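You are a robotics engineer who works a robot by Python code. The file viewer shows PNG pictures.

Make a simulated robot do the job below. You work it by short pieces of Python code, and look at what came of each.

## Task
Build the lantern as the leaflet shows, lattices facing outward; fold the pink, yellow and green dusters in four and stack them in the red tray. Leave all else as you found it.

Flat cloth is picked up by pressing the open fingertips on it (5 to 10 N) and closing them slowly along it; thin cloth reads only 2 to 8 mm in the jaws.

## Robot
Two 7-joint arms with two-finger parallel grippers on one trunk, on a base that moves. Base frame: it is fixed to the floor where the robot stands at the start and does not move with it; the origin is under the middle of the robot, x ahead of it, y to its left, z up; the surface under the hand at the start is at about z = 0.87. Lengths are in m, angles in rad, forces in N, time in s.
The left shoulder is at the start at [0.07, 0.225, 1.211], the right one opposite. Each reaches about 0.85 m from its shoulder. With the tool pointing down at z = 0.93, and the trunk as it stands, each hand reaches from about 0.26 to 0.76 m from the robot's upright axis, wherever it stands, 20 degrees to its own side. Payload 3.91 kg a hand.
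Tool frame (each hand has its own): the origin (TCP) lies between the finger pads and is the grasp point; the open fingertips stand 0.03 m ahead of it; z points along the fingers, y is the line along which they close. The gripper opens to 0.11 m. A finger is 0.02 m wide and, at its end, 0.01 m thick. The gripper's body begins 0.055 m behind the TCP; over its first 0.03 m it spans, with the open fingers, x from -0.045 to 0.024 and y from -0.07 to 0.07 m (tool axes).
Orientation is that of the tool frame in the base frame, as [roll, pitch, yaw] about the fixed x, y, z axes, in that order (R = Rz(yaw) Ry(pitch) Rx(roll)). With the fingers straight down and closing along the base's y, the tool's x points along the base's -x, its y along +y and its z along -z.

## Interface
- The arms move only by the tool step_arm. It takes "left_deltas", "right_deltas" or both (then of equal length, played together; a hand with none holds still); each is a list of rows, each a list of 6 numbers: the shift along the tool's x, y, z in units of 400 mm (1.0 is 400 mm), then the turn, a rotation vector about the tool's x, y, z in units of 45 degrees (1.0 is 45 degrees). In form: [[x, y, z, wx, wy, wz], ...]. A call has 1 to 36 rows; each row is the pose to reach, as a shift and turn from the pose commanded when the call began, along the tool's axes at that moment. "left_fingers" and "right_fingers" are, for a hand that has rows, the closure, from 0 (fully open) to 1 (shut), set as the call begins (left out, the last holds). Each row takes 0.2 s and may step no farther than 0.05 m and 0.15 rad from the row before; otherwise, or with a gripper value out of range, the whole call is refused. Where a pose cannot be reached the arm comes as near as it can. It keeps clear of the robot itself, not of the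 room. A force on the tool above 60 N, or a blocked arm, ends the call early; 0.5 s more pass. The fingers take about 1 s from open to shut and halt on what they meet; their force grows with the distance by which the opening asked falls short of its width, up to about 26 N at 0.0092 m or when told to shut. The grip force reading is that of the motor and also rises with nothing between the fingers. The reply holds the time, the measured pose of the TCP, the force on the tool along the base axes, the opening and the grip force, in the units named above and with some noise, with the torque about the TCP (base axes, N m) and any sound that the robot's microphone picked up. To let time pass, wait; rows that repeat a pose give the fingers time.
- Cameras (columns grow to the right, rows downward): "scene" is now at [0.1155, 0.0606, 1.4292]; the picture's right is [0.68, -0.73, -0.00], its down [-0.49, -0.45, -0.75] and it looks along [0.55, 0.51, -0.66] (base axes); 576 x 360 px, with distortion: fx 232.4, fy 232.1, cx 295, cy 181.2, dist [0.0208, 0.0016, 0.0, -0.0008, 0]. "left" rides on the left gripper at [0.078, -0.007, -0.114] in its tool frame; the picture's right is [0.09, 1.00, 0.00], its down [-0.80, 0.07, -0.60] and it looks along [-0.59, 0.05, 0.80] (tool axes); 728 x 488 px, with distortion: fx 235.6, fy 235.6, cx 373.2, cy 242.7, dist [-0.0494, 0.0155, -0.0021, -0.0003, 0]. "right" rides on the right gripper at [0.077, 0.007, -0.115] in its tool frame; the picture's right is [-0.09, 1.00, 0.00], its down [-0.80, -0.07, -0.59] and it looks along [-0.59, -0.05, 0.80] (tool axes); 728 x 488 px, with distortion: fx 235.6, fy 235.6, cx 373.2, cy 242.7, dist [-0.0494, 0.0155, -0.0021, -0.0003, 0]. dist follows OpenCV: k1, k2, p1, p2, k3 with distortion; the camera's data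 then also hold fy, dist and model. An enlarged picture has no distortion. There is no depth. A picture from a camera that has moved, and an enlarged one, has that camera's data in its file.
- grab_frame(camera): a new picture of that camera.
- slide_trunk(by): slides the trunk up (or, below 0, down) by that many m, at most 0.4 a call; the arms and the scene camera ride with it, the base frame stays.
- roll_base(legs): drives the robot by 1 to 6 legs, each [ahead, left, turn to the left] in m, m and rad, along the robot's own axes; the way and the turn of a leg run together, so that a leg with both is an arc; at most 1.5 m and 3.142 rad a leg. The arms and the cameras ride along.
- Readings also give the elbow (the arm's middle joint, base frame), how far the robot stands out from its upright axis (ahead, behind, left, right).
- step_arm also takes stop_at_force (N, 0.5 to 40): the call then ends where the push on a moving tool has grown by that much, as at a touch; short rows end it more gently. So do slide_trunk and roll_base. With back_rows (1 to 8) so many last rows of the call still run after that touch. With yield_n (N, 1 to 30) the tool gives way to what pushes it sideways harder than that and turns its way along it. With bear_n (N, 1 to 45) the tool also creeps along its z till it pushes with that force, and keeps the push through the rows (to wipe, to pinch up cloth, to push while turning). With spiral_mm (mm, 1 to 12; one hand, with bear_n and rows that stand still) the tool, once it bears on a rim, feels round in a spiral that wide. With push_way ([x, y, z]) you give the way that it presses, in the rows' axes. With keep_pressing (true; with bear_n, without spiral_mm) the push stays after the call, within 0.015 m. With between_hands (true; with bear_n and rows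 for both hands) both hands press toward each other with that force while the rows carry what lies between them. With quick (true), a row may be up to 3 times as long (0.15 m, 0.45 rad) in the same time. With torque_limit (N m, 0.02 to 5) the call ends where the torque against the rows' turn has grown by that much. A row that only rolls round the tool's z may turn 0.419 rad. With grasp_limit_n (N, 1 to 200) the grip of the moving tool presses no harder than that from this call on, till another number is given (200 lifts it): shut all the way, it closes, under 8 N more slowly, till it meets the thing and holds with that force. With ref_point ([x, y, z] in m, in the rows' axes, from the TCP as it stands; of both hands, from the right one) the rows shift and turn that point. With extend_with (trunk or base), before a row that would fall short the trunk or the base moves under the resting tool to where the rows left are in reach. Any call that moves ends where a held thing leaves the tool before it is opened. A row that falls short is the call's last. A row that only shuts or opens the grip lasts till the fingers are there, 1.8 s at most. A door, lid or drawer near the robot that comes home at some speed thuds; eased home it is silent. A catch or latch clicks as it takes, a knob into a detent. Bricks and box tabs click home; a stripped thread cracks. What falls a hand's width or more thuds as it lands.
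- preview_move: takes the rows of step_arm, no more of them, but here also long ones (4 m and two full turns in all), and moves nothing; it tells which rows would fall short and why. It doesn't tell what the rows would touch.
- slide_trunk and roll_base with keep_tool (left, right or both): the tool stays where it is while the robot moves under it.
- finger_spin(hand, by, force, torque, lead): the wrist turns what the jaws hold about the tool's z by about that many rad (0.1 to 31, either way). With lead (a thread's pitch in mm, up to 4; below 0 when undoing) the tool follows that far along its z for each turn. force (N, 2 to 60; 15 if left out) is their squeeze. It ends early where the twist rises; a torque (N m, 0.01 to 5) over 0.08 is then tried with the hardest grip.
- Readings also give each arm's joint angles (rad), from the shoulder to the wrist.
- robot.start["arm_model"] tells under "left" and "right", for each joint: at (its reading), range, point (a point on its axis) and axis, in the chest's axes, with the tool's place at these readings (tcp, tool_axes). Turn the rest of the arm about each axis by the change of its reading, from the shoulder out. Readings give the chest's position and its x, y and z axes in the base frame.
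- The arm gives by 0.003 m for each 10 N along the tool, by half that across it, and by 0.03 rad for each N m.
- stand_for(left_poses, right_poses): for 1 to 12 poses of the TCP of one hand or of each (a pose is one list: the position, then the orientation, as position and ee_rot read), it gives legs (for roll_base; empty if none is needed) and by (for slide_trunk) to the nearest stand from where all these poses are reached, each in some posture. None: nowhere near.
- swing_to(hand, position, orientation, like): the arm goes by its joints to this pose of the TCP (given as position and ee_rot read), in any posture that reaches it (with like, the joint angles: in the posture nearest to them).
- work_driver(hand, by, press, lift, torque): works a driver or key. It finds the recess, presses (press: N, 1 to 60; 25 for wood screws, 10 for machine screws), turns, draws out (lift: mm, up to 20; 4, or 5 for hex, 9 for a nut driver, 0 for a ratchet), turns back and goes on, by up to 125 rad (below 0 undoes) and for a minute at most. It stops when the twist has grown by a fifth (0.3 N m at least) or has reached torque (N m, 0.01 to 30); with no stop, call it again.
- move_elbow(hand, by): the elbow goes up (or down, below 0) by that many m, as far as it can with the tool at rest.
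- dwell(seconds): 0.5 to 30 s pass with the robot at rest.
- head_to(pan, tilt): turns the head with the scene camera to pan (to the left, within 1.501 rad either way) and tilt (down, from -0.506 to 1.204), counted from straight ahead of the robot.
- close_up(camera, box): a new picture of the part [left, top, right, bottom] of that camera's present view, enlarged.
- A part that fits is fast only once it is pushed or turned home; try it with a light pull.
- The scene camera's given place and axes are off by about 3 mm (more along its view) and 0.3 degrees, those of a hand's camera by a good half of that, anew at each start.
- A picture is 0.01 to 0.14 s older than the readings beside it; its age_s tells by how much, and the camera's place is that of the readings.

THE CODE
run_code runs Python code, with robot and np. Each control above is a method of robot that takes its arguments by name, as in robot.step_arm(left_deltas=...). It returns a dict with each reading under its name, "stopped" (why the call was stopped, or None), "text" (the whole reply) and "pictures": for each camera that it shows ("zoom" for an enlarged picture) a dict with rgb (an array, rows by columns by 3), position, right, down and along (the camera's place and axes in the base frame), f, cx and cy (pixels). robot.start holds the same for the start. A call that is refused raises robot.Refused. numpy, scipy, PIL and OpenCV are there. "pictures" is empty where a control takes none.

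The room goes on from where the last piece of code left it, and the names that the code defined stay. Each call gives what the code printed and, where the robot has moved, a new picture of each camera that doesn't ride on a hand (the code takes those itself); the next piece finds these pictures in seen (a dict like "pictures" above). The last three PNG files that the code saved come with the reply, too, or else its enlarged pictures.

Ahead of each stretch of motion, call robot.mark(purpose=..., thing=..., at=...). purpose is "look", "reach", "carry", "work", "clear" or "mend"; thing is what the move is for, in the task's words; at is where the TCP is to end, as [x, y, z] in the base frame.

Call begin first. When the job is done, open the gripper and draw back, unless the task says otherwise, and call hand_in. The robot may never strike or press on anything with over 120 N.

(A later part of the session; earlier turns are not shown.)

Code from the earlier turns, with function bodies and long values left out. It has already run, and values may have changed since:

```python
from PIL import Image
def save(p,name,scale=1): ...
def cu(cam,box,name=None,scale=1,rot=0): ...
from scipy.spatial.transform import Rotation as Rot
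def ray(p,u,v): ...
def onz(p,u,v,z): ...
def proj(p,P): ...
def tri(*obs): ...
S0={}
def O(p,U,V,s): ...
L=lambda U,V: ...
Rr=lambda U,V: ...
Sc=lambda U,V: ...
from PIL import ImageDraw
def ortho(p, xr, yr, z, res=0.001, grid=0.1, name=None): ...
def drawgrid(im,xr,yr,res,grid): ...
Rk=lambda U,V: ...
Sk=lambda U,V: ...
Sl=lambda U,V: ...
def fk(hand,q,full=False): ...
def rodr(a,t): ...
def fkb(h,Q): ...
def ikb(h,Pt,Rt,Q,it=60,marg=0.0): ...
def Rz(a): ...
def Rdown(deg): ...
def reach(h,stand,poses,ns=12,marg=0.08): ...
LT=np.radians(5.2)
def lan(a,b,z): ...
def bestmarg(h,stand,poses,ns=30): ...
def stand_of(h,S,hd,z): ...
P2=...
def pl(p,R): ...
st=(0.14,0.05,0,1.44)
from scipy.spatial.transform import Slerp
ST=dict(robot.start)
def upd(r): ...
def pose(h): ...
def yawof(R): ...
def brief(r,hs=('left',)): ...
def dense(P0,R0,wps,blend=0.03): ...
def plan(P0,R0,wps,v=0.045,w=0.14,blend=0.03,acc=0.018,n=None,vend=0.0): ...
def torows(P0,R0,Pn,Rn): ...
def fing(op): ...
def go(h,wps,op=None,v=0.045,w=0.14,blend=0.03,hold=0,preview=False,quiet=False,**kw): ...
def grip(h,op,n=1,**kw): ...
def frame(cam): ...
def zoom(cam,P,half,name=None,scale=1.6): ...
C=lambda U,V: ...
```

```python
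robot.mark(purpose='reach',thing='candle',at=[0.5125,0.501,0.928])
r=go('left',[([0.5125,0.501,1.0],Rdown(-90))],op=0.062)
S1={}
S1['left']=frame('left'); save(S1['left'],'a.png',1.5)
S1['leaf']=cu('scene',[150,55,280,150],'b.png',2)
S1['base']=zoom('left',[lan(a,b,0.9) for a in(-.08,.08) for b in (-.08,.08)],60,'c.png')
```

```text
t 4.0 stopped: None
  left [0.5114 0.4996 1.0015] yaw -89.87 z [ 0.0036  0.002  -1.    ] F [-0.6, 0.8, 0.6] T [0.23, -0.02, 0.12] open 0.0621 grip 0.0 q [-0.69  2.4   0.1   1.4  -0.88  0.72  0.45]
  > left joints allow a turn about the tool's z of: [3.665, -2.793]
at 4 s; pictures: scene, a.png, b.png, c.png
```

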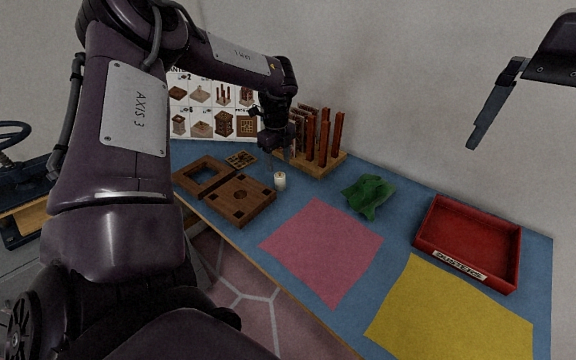

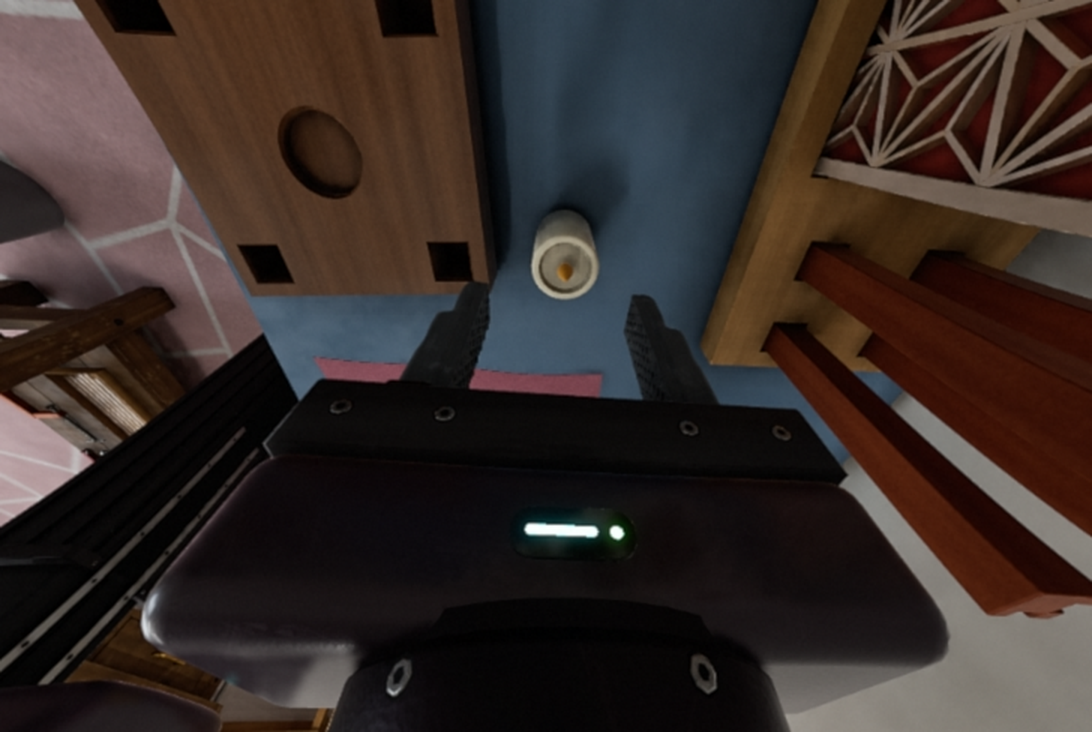

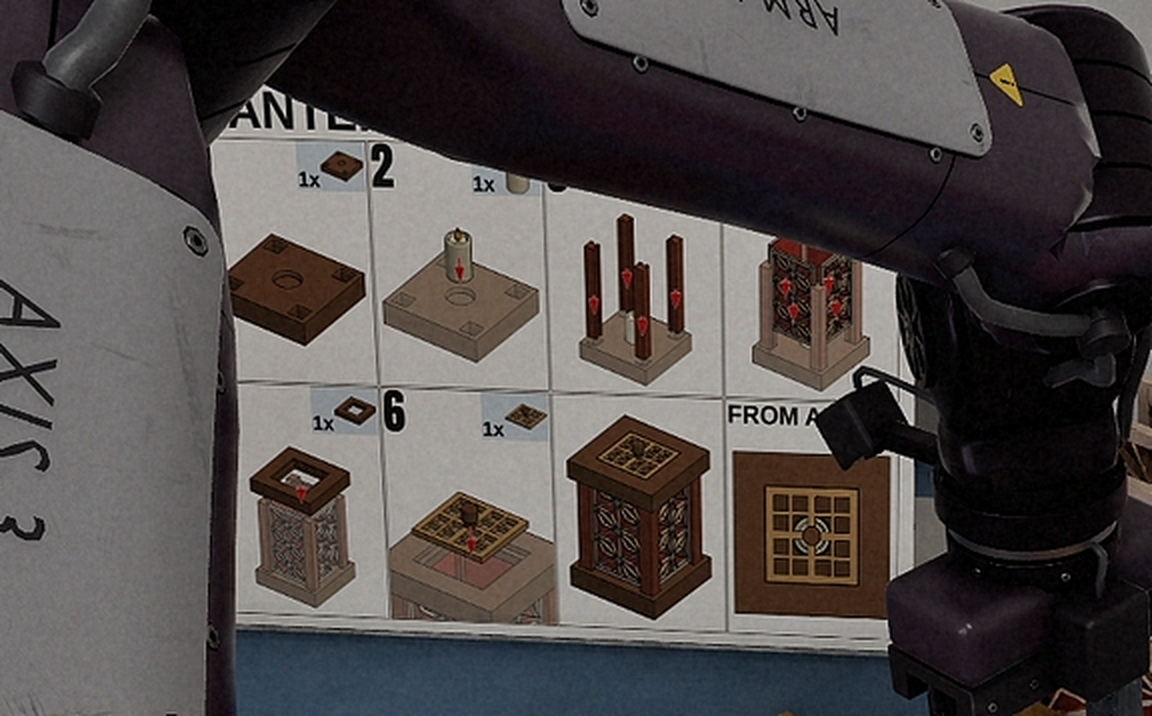

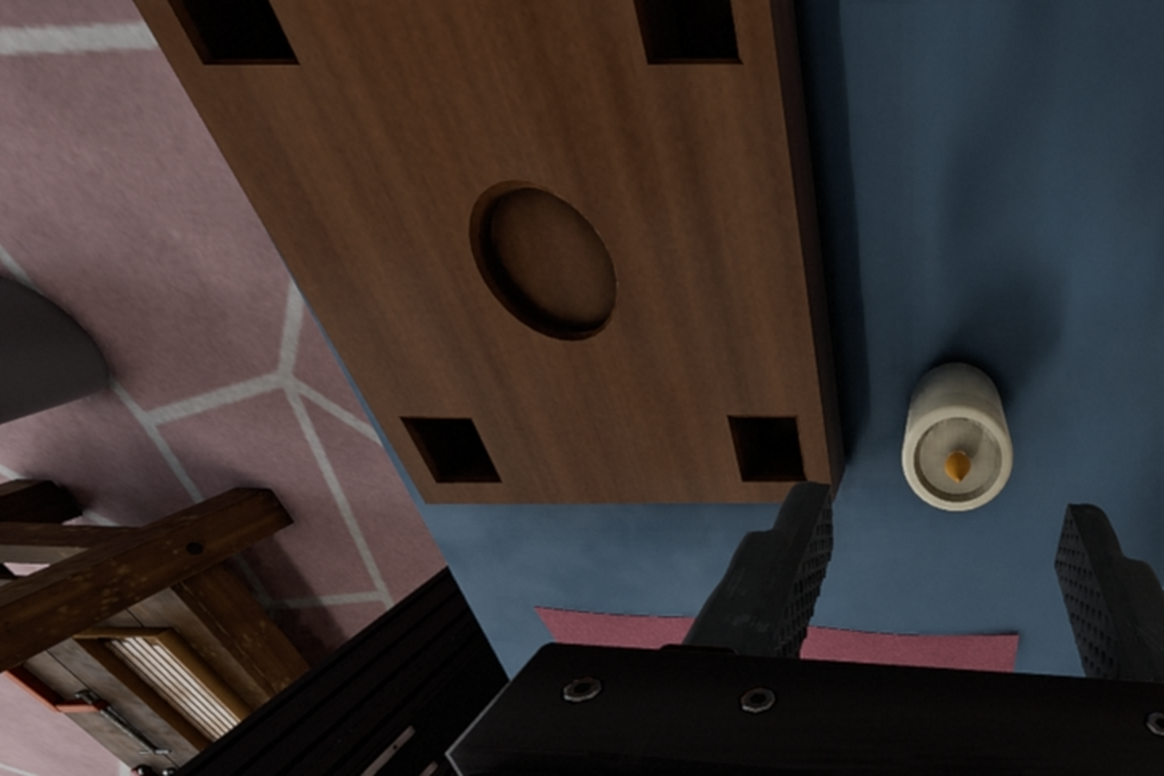

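```python
from scipy.optimize import least_squares
CAL={c:np.zeros(6) for c in ['left','right','scene']}
def cal(p,d=None):
    d=CAL[p['cam']] if d is None else d
    M=np.stack([p['right'],p['down'],p['along']],1); u,_,vt=np.linalg.svd(M); M=u@vt
    q=dict(p); q['position']=np.array(p['position'])+M@d[:3]; M2=M@Rot.from_rotvec(d[3:]).as_matrix()
    q['right'],q['down'],q['along']=M2.T; return q
def basepts(b):
    cx,cy,th,z,hs,sp,hm=b; D={}
    T=lambda a,c:np.r_[np.array([cx,cy])+Rz(th)[:2,:2]@np.array([a,c]),z]
    for n1,(a,c) in dict(mm=(-1,-1),mp=(-1,1),pm=(1,-1),pp=(1,1)).items():
        D[n1]=T(a*hs,c*hs); D['s'+n1]=T(a*sp,c*sp)
        for n2,(e,f) in dict(mm=(-1,-1),mp=(-1,1),pm=(1,-1),pp=(1,1)).items(): D[n1+'_'+n2]=T(a*sp+e*hm,c*sp+f*hm)
    return D
OBS=[]
def add(p,s,**pts):
    for n,(U,V) in pts.items(): OBS.append((p,n,(U+.5)/s-.5,(V+.5)/s-.5))
add(S0['l_base'],1.6,mm=(212,77),mp=(909,76),pp=(774,710),pm=(247,711),mm_mm=(251,124),mm_mp=(360,124),mm_pp=(360,244),mm_pm=(256,245),mp_mm=(753,123),mp_mp=(862,123),mp_pp=(838,242),mp_pm=(735,243),pp_mm=(678,603),pp_mp=(765,603),pp_pp=(750,680),pp_pm=(666,680),pm_mm=(271,604),pm_mp=(359,604),pm_pp=(358,682),pm_pm=(274,683))
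add(S1['base'],1.6,mm=(424,503),mm_mp=(400,417),mm_pp=(472,417),mm_pm=(502,482),mm_mm=(435,482),pm_mp=(727,416),pm_pp=(797,416),pm_pm=(805,481),pm_mm=(740,481),mp_mm=(203,65),mp_pm=(300,65),pp_mm=(647,64),pp_pm=(742,64))
add(S0['s_base'],2,mm=(529,625),mp=(141,357),pp=(562,73),pm=(941,284),pm_mm=(838,336),pm_mp=(775,299),pm_pp=(833,253),pm_pm=(897,290),mm_mm=(528,592),mm_mp=(464,546),mm_pp=(534,489),mm_pm=(595,538),mp_mm=(243,390),mp_mp=(188,354),mp_pp=(258,303),mp_pm=(311,341),pp_mm=(557,170),pp_mp=(502,139),pp_pp=(559,97),pp_pm=(611,132))
add(S0['r_base'],1.6,pm=(507,551),pp=(955,468),pm_mm=(568,449),pm_mp=(641,434),pm_pp=(616,506),pm_pm=(541,521),pp_mm=(908,382),pp_mp=(989,367),pp_pp=(950,444),pp_pm=(872,459),mm_mm=(737,24),mm_mp=(825,5),mm_pp=(785,105),mm_pm=(699,121))
def solveBA(obs,b0,verbose=True,free={}):
    cams=['left','right','scene']; pics=[]
    for o in obs:
        if not any(o[0] is q for q in pics): pics.append(o[0])
    keys=[]; kid=[]
    for q in pics:
        k=(q['cam'],tuple(np.round(q['position'],3)))
        m=[i for i,kk in enumerate(keys) if kk[0]==k[0] and np.linalg.norm(np.array(kk[1])-k[1])<0.003]
        if m: kid.append(m[0])
        else: keys.append(k); kid.append(len(keys)-1)
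    fn=list(free)
    def unpack(x): return x[:7],{c:x[7+6*i:13+6*i] for i,c in enumerate(cams)},x[25:25+6*len(keys)].reshape(-1,6),x[25+6*len(keys):].reshape(-1,3)
    def res(x,det=False):
        b,cl,e,F=unpack(x); D=basepts(b); D.update({n:F[i] for i,n in enumerate(fn)}); out=[];rep=[]
        for q,k in zip(pics,kid):
            oo=[o for o in obs if o[0] is q]; qq=cal(q,cl[q['cam']]+e[k])
            d=(proj(qq,[D[o[1]] for o in oo])-np.array([o[2:] for o in oo]))
            out.append(d.ravel()/1.0); rep.append((q['cam'],k,len(oo),round(float(np.sqrt((d**2).mean())),2),round(float(np.abs(d).max()),2),np.round(e[k]*1000,1)))
        for c in cams:
            s=1 if c=='scene' else 0.55
            out.append(cl[c]/np.r_[[0.003*s]*2,0.005*s,[0.005*s]*3])
        out.append((e/np.r_[[0.0005]*3,[0.0012]*3]).ravel())
        return rep if det else np.concatenate(out)
    x0=np.r_[b0,np.concatenate([CAL[c] for c in cams]),np.zeros(6*len(keys)),np.ravel([free[n] for n in fn])]
    s=least_squares(res,x0,x_scale=1e-3,loss='soft_l1',f_scale=2.0)
    b,cl,e,F=unpack(s.x); cov=np.linalg.pinv(s.jac.T@s.jac); sd=np.sqrt(np.diag(cov))
    if verbose:
        print('base',b,np.degrees(b[2]),'sd mm',np.round(sd[:7]*1000,2))
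        for i,c in enumerate(cams): print(c,np.round(cl[c]*1000,1),'sd',np.round(sd[7+6*i:13+6*i]*1000,1))
        for l in res(s.x,True): print(l)
    return b,cl,{n:F[i] for i,n in enumerate(fn)}
B,cl,_=solveBA(OBS,[0.381,0.545,LT,0.9,0.081,0.059,0.0128]); CAL.update(cl)
p=cu('left',[0,200,230,488],'a.png',1.6); p['cam']='left'; S1['col']=p
S1['candle']=zoom('left',[0.5125,0.501,0.9],60,'b.png')
```

```text
base [0.3817 0.5452 0.0908 0.9051 0.08   0.0585 0.0124] 5.202484182039787 sd mm [0.72 0.88 2.1  2.26 0.32 0.23 0.07]
left [ 0.4  1.9  0.4 -1.   1.9  0.4] sd [0.8 1.4 1.6 2.1 2.1 2.1]
right [-0.5 -0.8 -1.1  0.9  2.1 -1.4] sd [1.4 1.4 2.  2.2 2.  2.1]
scene [-0.9  2.3  3.6 -0.1  2.9  3.4] sd [1.9 2.2 2.5 2.7 2.7 2.5]
('left', 0, 20, 0.55, 1.29, array([ 0. ,  0.1, -0. , -0.3,  0. ,  0.3]))
('left', 1, 13, 0.59, 1.54, array([ 0. ,  0. ,  0. ,  0.1,  0.3, -0.2]))
('scene', 2, 20, 0.94, 2.84, array([-0. ,  0.1,  0. , -0. ,  0.2,  0.2]))
('right', 3, 14, 1.55, 3.79, array([-0. , -0.1, -0. ,  0.2,  0.4, -0.3]))
at 4 s; pictures: a.png, b.png
```

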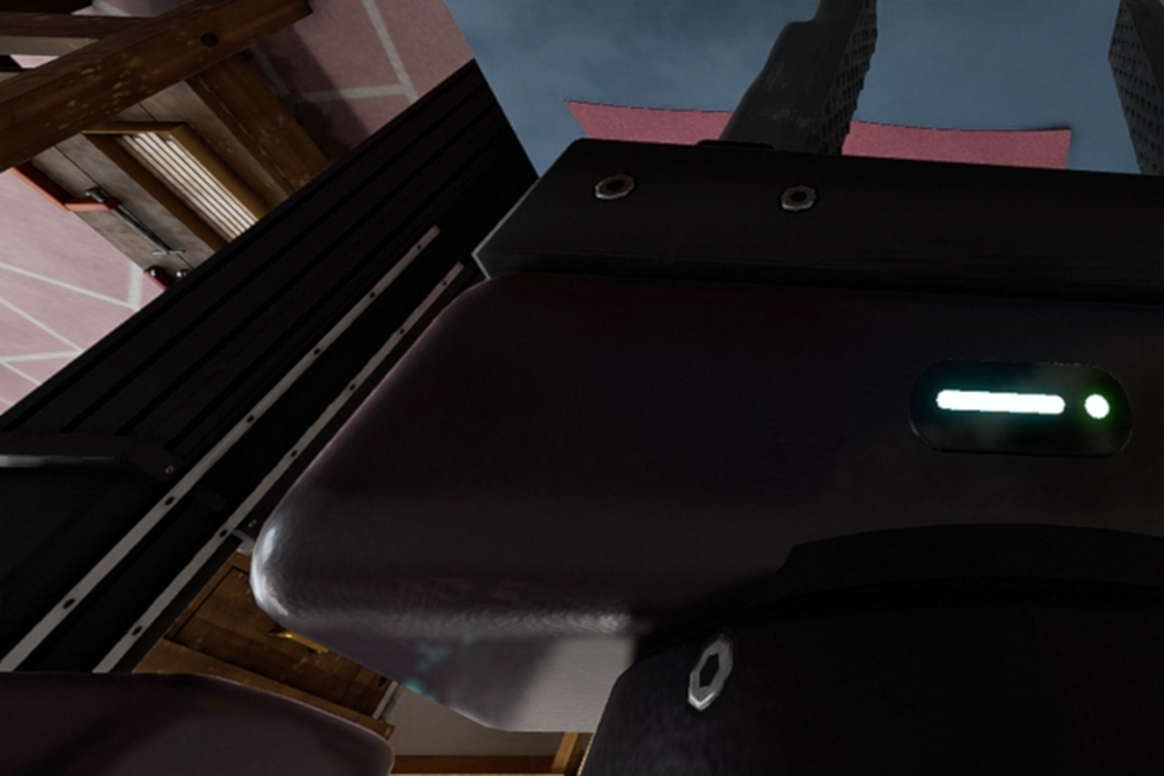

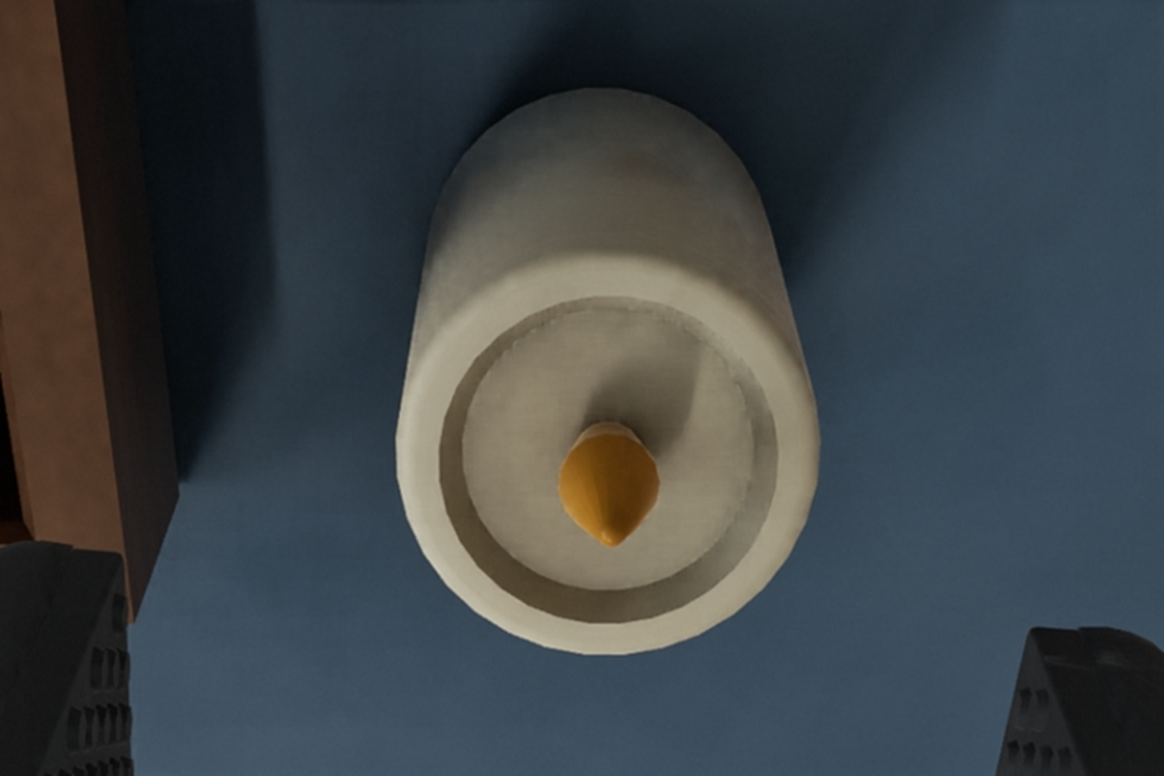

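```python
def OC(p,U,V,s=1.6): return (cal(p),(U+.5)/s-.5,(V+.5)/s-.5)
rays=[ray(*OC(S1['col'],U,V)) for U,V in [(168,500),(222,533),(200,270),(200,572)]]
for o,w in rays:
    print([ (y,np.round(o+w*(y-o[1])/w[1],3)) for y in (0.08,0.03,0,-0.03,-0.08)])
print('flame',tri(OC(S1['candle'],609,540),OC(S0['l_candle'],528,589),OC(S0['r_base'],602,685),OC(S0['s_base'],976,67,2)))
print('base bottom',tri(OC(S1['candle'],179,495),OC(S0['r_base'],442,539),OC(S0['s_base'],946,364,2)))
for z in [0.92,0.925,0.93]:
    a=[onz(*OC(S1['candle'],U,V),z) for U,V in [(439,456),(777,456),(608,295),(608,624)]]
    print(z,np.mean(a,0),np.linalg.norm(a[0]-a[1]),np.linalg.norm(a[2]-a[3]))
    a=[onz(*OC(S0['l_candle'],U,V),z) for U,V in [(444,530),(613,530),(530,461),(528,602)]]
    print(z,np.mean(a,0),np.linalg.norm(a[0]-a[1]),np.linalg.norm(a[2]-a[3]))
print(pose('left'))
```

```text
[(0.08, array([-0.006,  0.08 ,  0.942])), (0.03, array([-0.058,  0.03 ,  0.924])), (0, array([-0.089,  0.   ,  0.914])), (-0.03, array([-0.119, -0.03 ,  0.903])), (-0.08, array([-0.171, -0.08 ,  0.885]))]
[(0.08, array([0.045, 0.08 , 0.96 ])), (0.03, array([-0.002,  0.03 ,  0.944])), (0, array([-0.03 ,  0.   ,  0.934])), (-0.03, array([-0.057, -0.03 ,  0.925])), (-0.08, array([-0.104, -0.08 ,  0.909]))]
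[(0.08, array([-0.164,  0.08 ,  0.761])), (0.03, array([-0.231,  0.03 ,  0.726])), (0, array([-0.271,  0.   ,  0.704])), (-0.03, array([-0.312, -0.03 ,  0.682])), (-0.08, array([-0.379, -0.08 ,  0.647]))]
[(0.08, array([0.052, 0.08 , 0.981])), (0.03, array([0.006, 0.03 , 0.967])), (0, array([-0.021,  0.   ,  0.958])), (-0.03, array([-0.049, -0.03 ,  0.95 ])), (-0.08, array([-0.094, -0.08 ,  0.936]))]
flame (array([0.5148, 0.5022, 0.943 ]), [0.000157727966240352, 0.00041939796893827056, 0.0005476190339971525, 0.00027882973396718724])
base bottom (array([0.4691, 0.4731, 0.8714]), [0.0002147021320912683, 0.00015200436895049441, 0.00010493193867573611])
0.92 [0.5155 0.5    0.92  ] 0.030914359118747306 0.03122412347516323
0.92 [0.5193 0.5024 0.92  ] 0.030071854105799326 0.030463745003662564
0.925 [0.5152 0.5019 0.925 ] 0.03012980520517183 0.030431708268485
0.925 [0.5159 0.5021 0.925 ] 0.02962169972699417 0.030007724295396384
0.93 [0.5149 0.5038 0.93  ] 0.02934525129159623 0.02963929306180686
0.93 [0.5124 0.5019 0.93  ] 0.029171545348189012 0.029551703587130322
(array([0.5114, 0.4996, 1.0015]), array([[-0.0022,  1.    ,  0.0036],
       [ 1.    ,  0.0022,  0.002 ],
       [ 0.002 ,  0.0036, -1.    ]]))
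at 4 s; pictures: none, as the robot has not moved
```

```python
P2['frame']=[0.36,0.68,0.90]; P2['lid']=[0.52,0.715,0.90]; P2['Nl']=lan(-.059,0,1.05)
print(' '*48,' '.join('%5s'%k for k in P2))
for h,hd in [('right',1.0),('right',1.3),('right',1.57)]:
  for S in [(0.37,0.18),(0.42,0.16)]:
    for z in [1.33,1.40]:
        st=stand_of(h,S,hd,z)
        print('%5s'%h,S,np.round(st,2),' '.join('%5.2f'%m for m in bestmarg(h,st,[(p,Rdown(90)) for p in P2.values()],ns=20)))
```

```text
A     C     D    Du    p1    p2    p3    p4    nr    nl    fr    Nh    Rh    Fh    Lh frame   lid    Nl
right (0.37, 0.18) [0.15 0.25 1.   1.33]  0.30  0.20  0.20  0.20  0.30  0.30  0.20  0.30  0.10  0.10  0.30  0.10  0.20  0.30  0.30  0.30  0.30  0.20
right (0.37, 0.18) [0.15 0.25 1.   1.4 ]  0.30  0.30  0.30  0.20  0.30  0.30  0.30  0.30  0.10  0.30  0.30  0.02  0.20  0.30  0.30  0.20  0.30  0.20
right (0.42, 0.16) [0.2  0.23 1.   1.33]  0.20  0.20  0.20  0.20  0.30  0.30  0.20  0.30  0.10  0.20  0.30  0.10  0.20  0.20  0.30  0.10  0.20  0.10
right (0.42, 0.16) [0.2  0.23 1.   1.4 ]  0.30  0.30  0.30  0.30  0.30  0.30  0.30  0.30  0.02  0.20  0.30  0.10  0.10  0.30  0.30  0.10  0.20  0.20
right (0.37, 0.18) [0.14 0.18 1.3  1.33]  0.30  0.30  0.20  0.30  0.20  0.20  0.20  0.30  0.10  0.20  0.20  0.20  0.10  0.20  0.30  0.30  0.30  0.20
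right (0.37, 0.18) [0.14 0.18 1.3  1.4 ]  0.30  0.30  0.20  0.20  0.30  0.30  0.30  0.30  0.10  0.30  0.30  0.10  0.20  0.20  0.30  0.30  0.30  0.20
right (0.42, 0.16) [0.19 0.16 1.3  1.33]  0.30  0.30  0.20  0.30  0.30  0.20  0.20  0.30  0.02  0.20  0.30  0.10  0.20  0.30  0.30  0.30  0.30  0.10
right (0.42, 0.16) [0.19 0.16 1.3  1.4 ]  0.30  0.30  0.30  0.20  0.30  0.30  0.30  0.30  0.02  0.20  0.30  0.10  0.10  0.30  0.30  0.30  0.30  0.20
right (0.37, 0.18) [0.14 0.11 1.57 1.33]  0.30  0.30  0.30  0.30  0.20  0.20  0.20  0.30  0.02  0.20  0.30  0.20  0.20  0.02  0.10  0.30  0.30  0.20
right (0.37, 0.18) [0.14 0.11 1.57 1.4 ]  0.30  0.30  0.30  0.30  0.30  0.30  0.30  0.30  0.10  0.30  0.30  0.10  0.20  0.20  0.20  0.30  0.30  0.20
right (0.42, 0.16) [0.19 0.09 1.57 1.33]  0.30  0.30  0.30  0.30  0.20  0.20  0.20  0.30  0.02  0.20  0.30  0.10  0.10  0.10  0.20  0.30  0.30  0.10
right (0.42, 0.16) [0.19 0.09 1.57 1.4 ]  0.30  0.30  0.30  0.30  0.30  0.30  0.30  0.30  0.02  0.20  0.30  0.10  0.10  0.20  0.20  0.30  0.20  0.20
at 4 s; pictures: none, as the robot has not moved
```

```python
r=go('left',[([0.515,0.502,0.932],Rdown(-90))],op=0.056,v=0.03)
r=grip('left',0.0,grasp_limit_n=15)
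Pg,Rg=pose('left')
off=np.array([0.515,0.5021,0.871])-Pg; print('candle foot from TCP',off)
```

```text
t 5.2 stopped: None
  left [0.5148 0.502  0.9317] yaw -89.99 z [ 0.0006  0.     -1.    ] F [0.5, -0.1, 1.6] T [0.07, 0.16, 0.27] open 0.056 grip 0.0 q [-0.87  2.37  0.15  1.35 -0.77  0.64  0.49]
  > left joints allow a turn about the tool's z of: [3.665, -2.793]
t 8.2 stopped: None
  left [0.515  0.502  0.9318] yaw -90.10 z [-0.0016 -0.004  -1.    ] F [0.1, 0.3, 1.7] T [0.08, 0.12, 0.16] open 0.0 grip 20.6 q [-0.87  2.37  0.15  1.35 -0.77  0.64  0.49]
  > left joints allow a turn about the tool's z of: [3.665, -2.793]
candle foot from TCP [ 0.      0.0001 -0.0608]
at 8 s; pictures: scene
```

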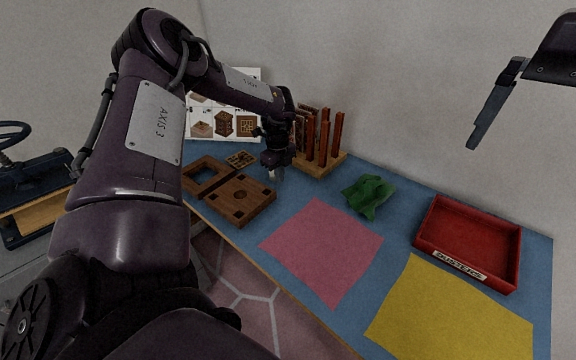

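```python
print(r['text'])
p=frame('left'); save(p,'a.png',1.5)
p=zoom('scene',[0.515,0.502,0.92],48,'b.png',2)
p=zoom('right',[0.515,0.502,0.92],60,'c.png',1.6)
```

```text
clock: 8.2
left_position: [0.515, 0.502, 0.9318]
left_ee_rot: [-3.14, 0.004, 1.569]
left_contact_force: [0.1, 0.3, 1.7]
left_mean force: [0.2, -0.56, 0.86]
left_ft_torque: [0.08, 0.12, 0.16]
left_opening: 0.0
left_grasp_force: 20.6
left_joint angles: [-0.869, 2.368, 0.15, 1.351, -0.773, 0.644, 0.49]
left_elbow: [0.248, 0.433, 1.336]
right_position: [0.4443, 0.0102, 1.2953]
right_ee_rot: [-3.138, 0.0, -3.142]
right_contact_force: [-0.8, -0.6, 1.2]
right_mean force: [-1.13, -0.94, 1.13]
right_ft_torque: [0.02, 0.22, -0.17]
right_opening: 0.1099
right_grasp_force: 0.0
right_joint angles: [2.815, -0.166, -2.335, 1.253, -1.346, 1.442, 2.611]
right_elbow: [0.177, -0.161, 1.484]
left joints allow a turn about the tool's z of: [3.665, -2.793]
trunk travel left (down, up): [-0.706, 0.234]
robot x, y, heading: [0.001, 0.0013, 0.001]
stands out: [0.57, 0.26, 0.61, 0.29]
chest position: [0.0047, 0.0027, 1.2107]
chest axes: [[1.0, 0.0, -0.0039], [0.0, 1.0, -0.0023], [0.0039, 0.0023, 1.0]]
head pan, tilt: [0.752, 0.723]
at 8 s; pictures: a.png, b.png, c.png
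```

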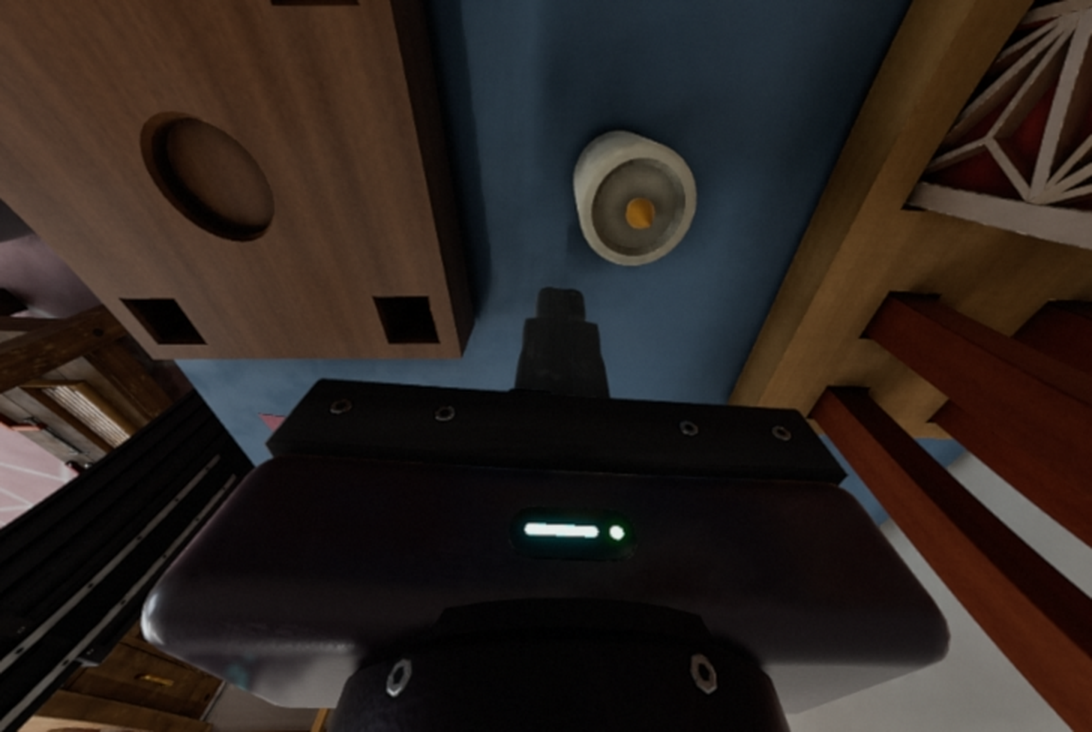

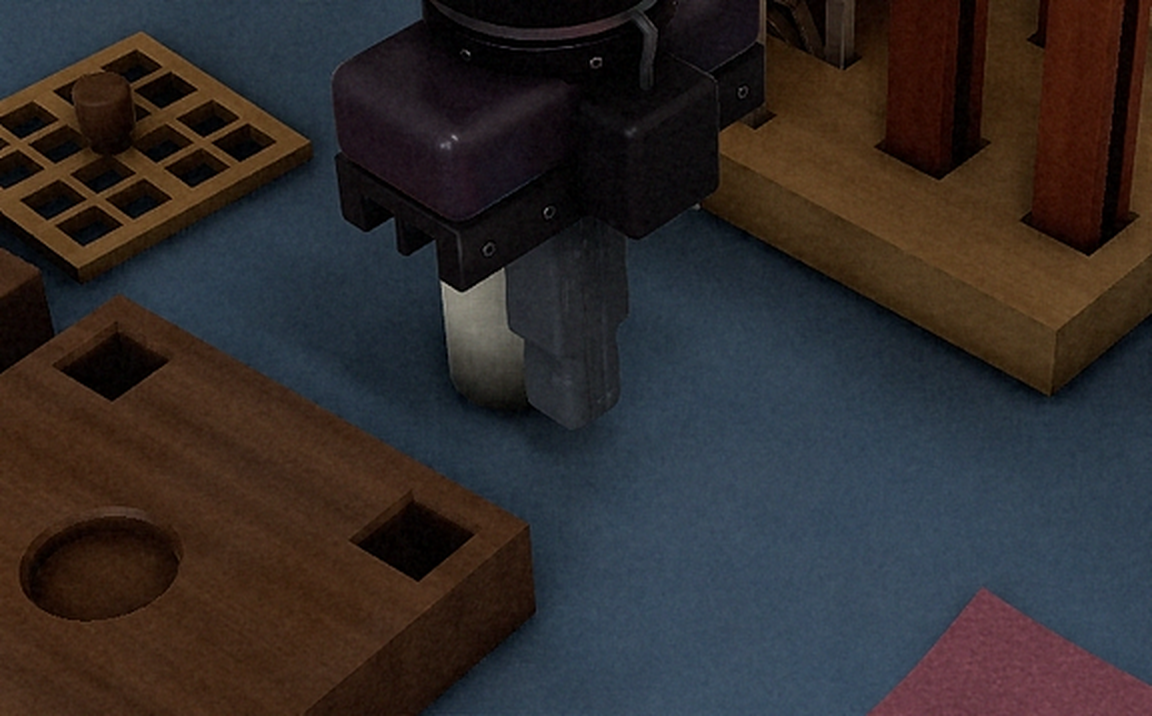

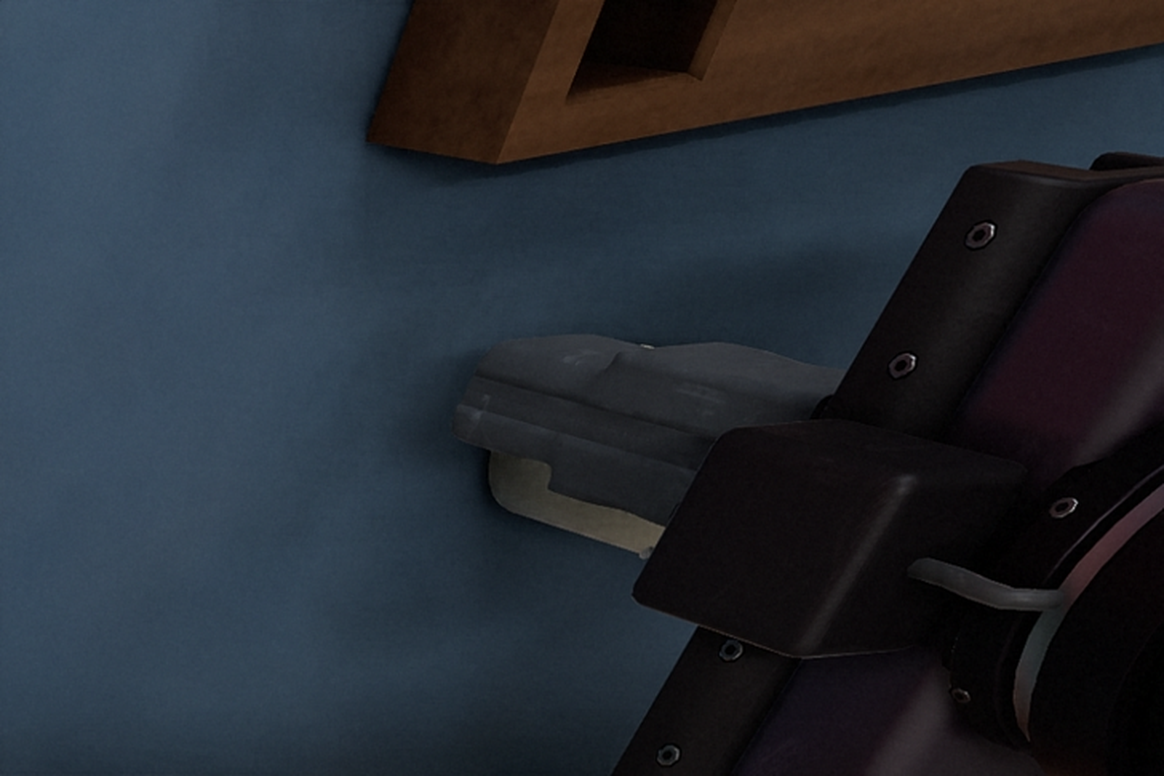

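```python
def overlay(p,segs=(),pts=(),name='a.png',s=1.6,docal=True):
    q=cal(p) if docal else p
    I=Image.fromarray(p['rgb']); I=I.resize((int(I.width*s),int(I.height*s)),Image.LANCZOS); d=ImageDraw.Draw(I)
    f=lambda P:(proj(q,P)+.5)*s-.5
    for sg in segs:
        uv=f(sg); d.line([tuple(a) for a in uv],fill=(0,255,0),width=1)
    for P in pts:
        u,v=f(P)[0]; d.line([(u-5,v),(u+5,v)],fill=(255,0,255)); d.line([(u,v-5),(u,v+5)],fill=(255,0,255))
    I.save(name); return I
def gam(p,g=0.6):
    q=dict(p); q['rgb']=(255*(p['rgb']/255.)**g).astype(np.uint8); return q
P,R=pose('left')
def tl(x,y,z): return P+R@np.array([x,y,z])
segs=[[tl(-.01,-.01,.03),tl(.01,-.01,.03),tl(.01,.01,.03),tl(-.01,.01,.03),tl(-.01,-.01,.03)],[tl(.01,0,.03),tl(.01,0,-.05)],[tl(-.01,0,.03),tl(-.01,0,-.05)]]
S2={}
S2['l']=zoom('left',[tl(0,0,0),tl(0.07,0,0.04)],60); overlay(gam(S2['l']),segs,[P],'a.png')
S2['s']=zoom('scene',[0.515,0.502,0.92],48); overlay(gam(S2['s']),segs,[P],'b.png',2)
S2['r']=zoom('right',[0.515,0.502,0.92],60); overlay(gam(S2['r']),segs,[P],'c.png');
```

```text
at 8 s; pictures: a.png, b.png, c.png
```

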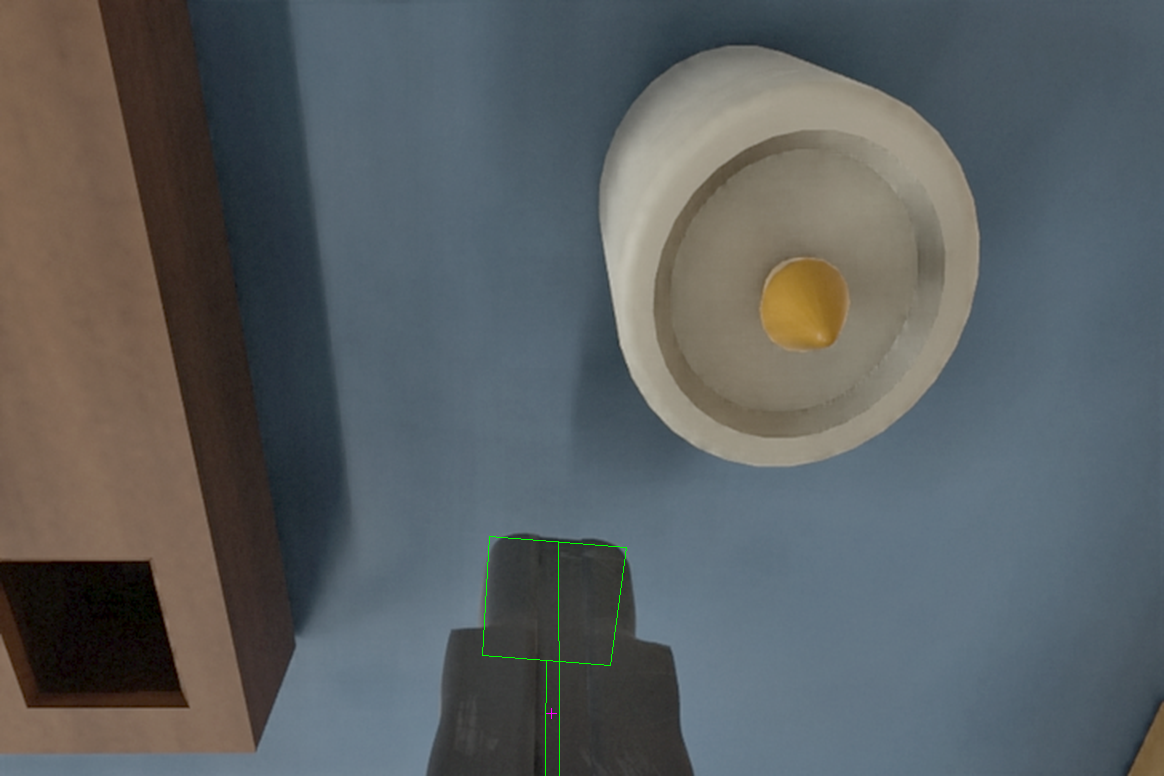

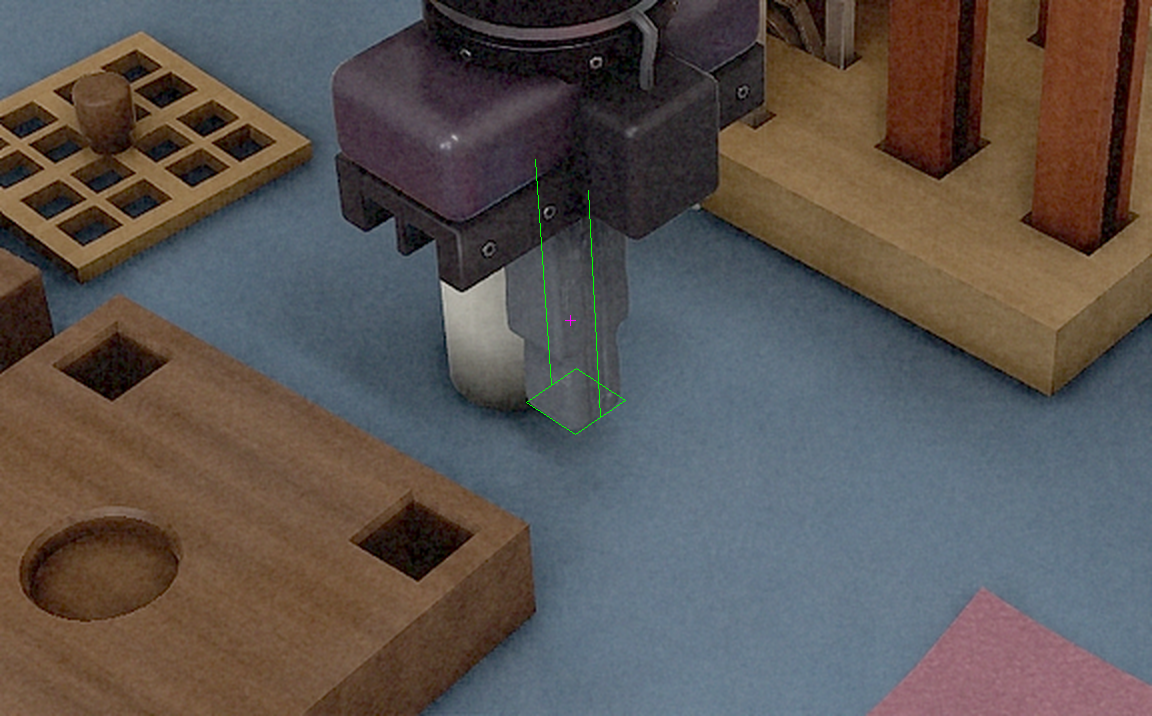

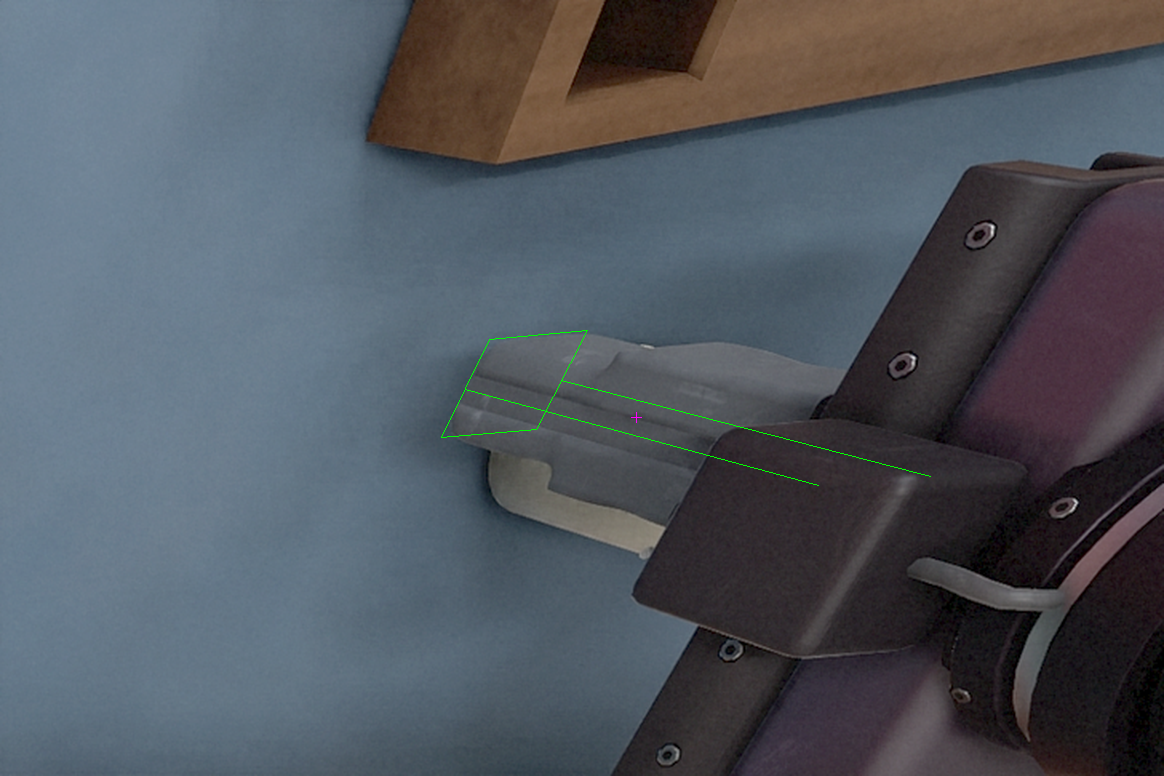

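```python
for z in [0.925,0.926,0.927]:
    ring=np.array([onz(*OC(S2['l'],U,V),z) for U,V in [(653,300),(945,255),(815,130),(780,437),(700,183),(905,170),(680,383),(900,372)]])
    A=np.c_[2*ring[:,:2],np.ones(len(ring))]; s=np.linalg.lstsq(A,(ring[:,:2]**2).sum(1),rcond=None)[0]
    print(z,s[:2],2*np.sqrt(s[2]+s[0]**2+s[1]**2))
print(onz(*OC(S2['l'],822,340),0.943))
```

```text
0.925 [0.5367 0.5529] 0.03022283636078481
0.926 [0.5365 0.5531] 0.029974956940037923
0.927 [0.5362 0.5533] 0.029727077519352402
[0.5358 0.553  0.943 ]
at 8 s; pictures: none, as the robot has not moved
```

```python
robot.mark(purpose='mend',thing='candle',at=[0.5364,0.553,0.917])
P0,R0=pose('left')
Pa,Ra=plan(P0,R0,[([0.5364,0.503,0.92],Rdown(-90))],n=5)
Pb,Rb=plan(Pa[-1],Ra[-1],[([0.5364,0.553,0.917],Rdown(-90))],v=0.02)
r=upd(robot.step_arm(left_deltas=torows(P0,R0,np.r_[Pa,Pb],np.r_[Ra,Rb]),left_fingers=fing(0.058))); brief(r)
P,R=pose('left')
p=zoom('left',[tl(0,0,0),tl(0.03,0,0.04)],70); overlay(gam(p),[[[0.5364+0.019*np.cos(a),0.553+0.019*np.sin(a),0.926] for a in np.linspace(0,6.29,40)]],[P],'a.png');
```

```text
t 10.4 stopped: None
  left [0.5364 0.5541 0.9169] yaw -90.10 z [-0.0016 -0.004  -1.    ] F [-0.5, -0.5, 0.1] T [0.14, 0.06, 0.1] open 0.0583 grip 0.1 q [-1.05  2.4   0.14  1.08 -0.69  0.78  0.43]
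  > left joints allow a turn about the tool's z of: [3.84, -2.793]
at 10 s; pictures: scene, a.png
```

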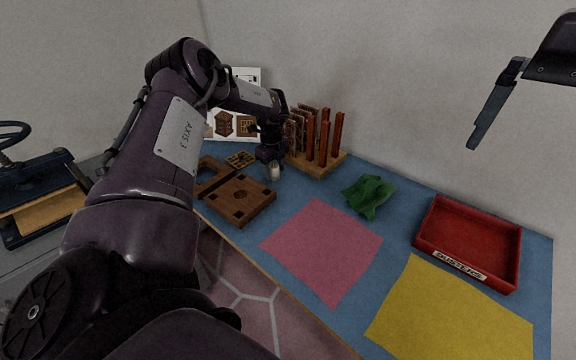

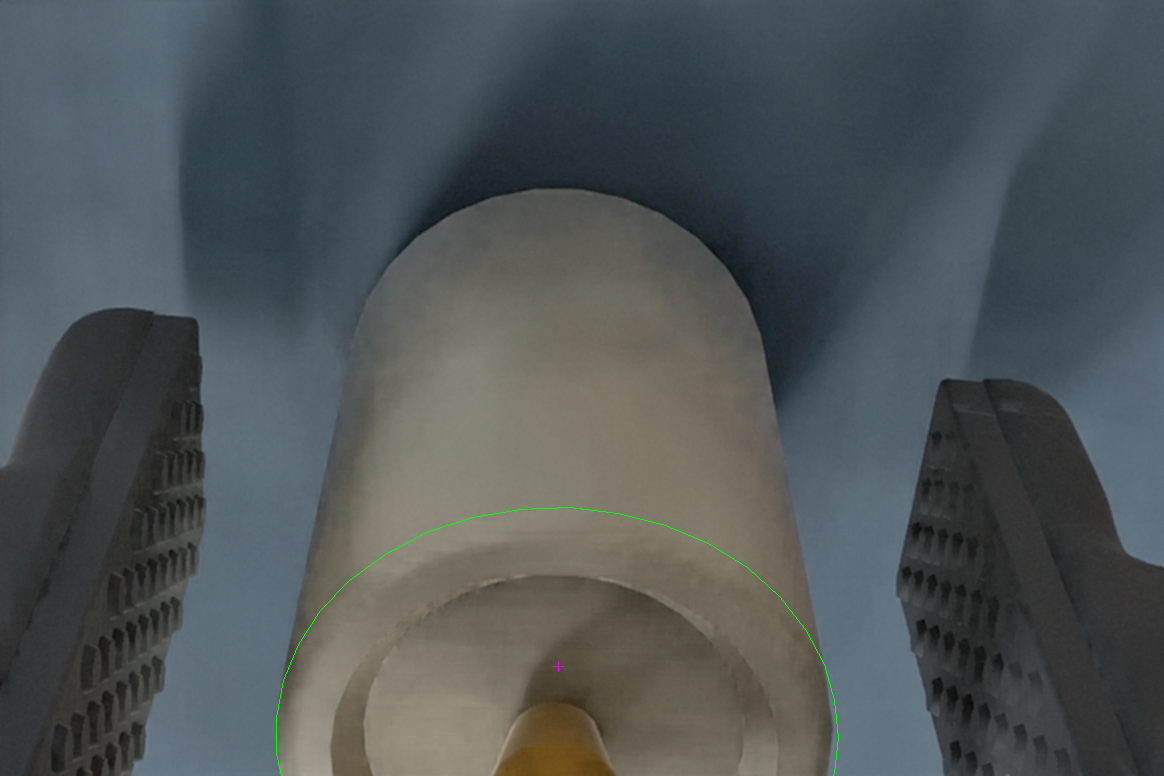

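```python
r=grip('left',0.032,grasp_limit_n=7)
P,R=pose('left')
p=zoom('left',[tl(0,0,0),tl(0.03,0,0.04)],70); overlay(gam(p),[[[0.5364+0.019*np.cos(a),0.553+0.019*np.sin(a),0.926] for a in np.linspace(0,6.29,40)]],[P],'a.png');
```

```text
t 12.6 stopped: None
  left [0.5366 0.5532 0.9176] yaw -90.22 z [ 0.0036  0.002  -1.    ] F [-0.6, -0.3, 1.7] T [0.08, 0.02, -0.06] open 0.0371 grip 6.3 q [-1.05  2.4   0.14  1.09 -0.69  0.78  0.43]
  > left joints allow a turn about the tool's z of: [3.84, -2.793]
at 13 s; pictures: scene, a.png
```

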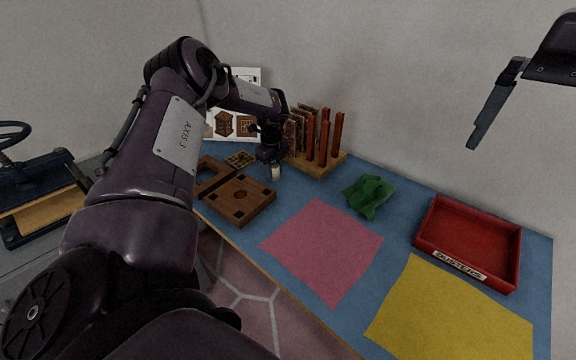

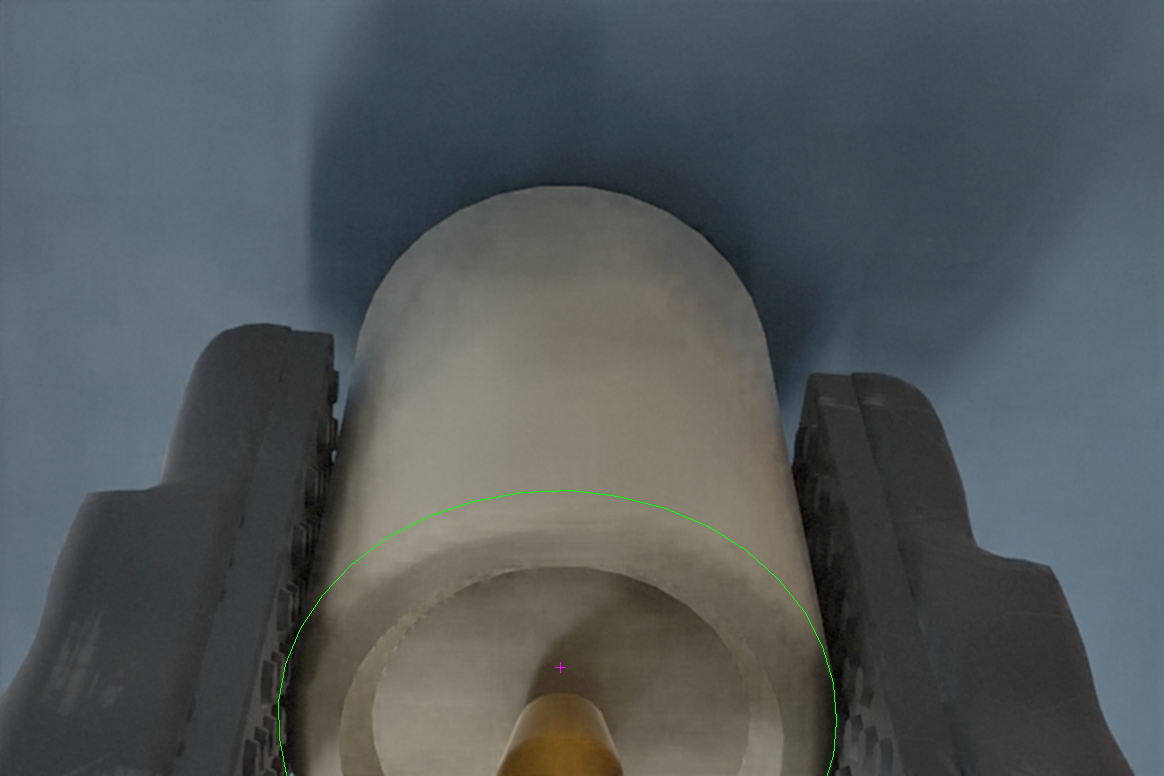

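```python
ps=[robot.grab_frame(camera='left') for i in range(5)]
print(ps[0].keys()); print(ps[0]['text'])
for r_ in ps:
    p=r_['pictures']['left']; print(p['position'],p['along'],p['right'],p['age_s'],r_.get('left_position'),r_.get('left_ee_rot'))
print(ST['left_position'],ST['left_ee_rot'])
P,R=pose('left'); print(R.T@(p['position']-P),R.T@p['along'],R.T@p['right'])
p=S0['left']; P=np.array(robot.start['left_position']); R=Rot.from_euler('xyz',robot.start['left_ee_rot']).as_matrix(); print(R.T@(p['position']-P),R.T@p['along'],R.T@p['right'])
```

```text
dict_keys(['stopped', 'text', 'taken', 'pictures'])
taken
[0.5294 0.6311 1.0321] [ 0.0527 -0.5912 -0.8047] [0.9965 0.0846 0.0032] 0.034 None None
[0.5294 0.6311 1.0321] [ 0.0527 -0.5912 -0.8047] [0.9965 0.0846 0.0032] 0.034 None None
[0.5294 0.6311 1.0321] [ 0.0527 -0.5912 -0.8047] [0.9965 0.0846 0.0032] 0.034 None None
[0.5294 0.6311 1.0321] [ 0.0527 -0.5912 -0.8047] [0.9965 0.0846 0.0032] 0.034 None None
[0.5294 0.6311 1.0321] [ 0.0527 -0.5912 -0.8047] [0.9965 0.0846 0.0032] 0.034 None None
[0.5366, 0.5532, 0.9176] [3.138, -0.002, 1.567]
[ 0.0781 -0.0071 -0.1144] [-0.5926  0.0521  0.8037] [0.0884 0.9962 0.0006]
[ 0.0777 -0.0065 -0.1144] [-0.5926  0.052   0.8038] [ 0.0872  0.9962 -0.0002]
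at 13 s; pictures: none, as the robot has not moved
```

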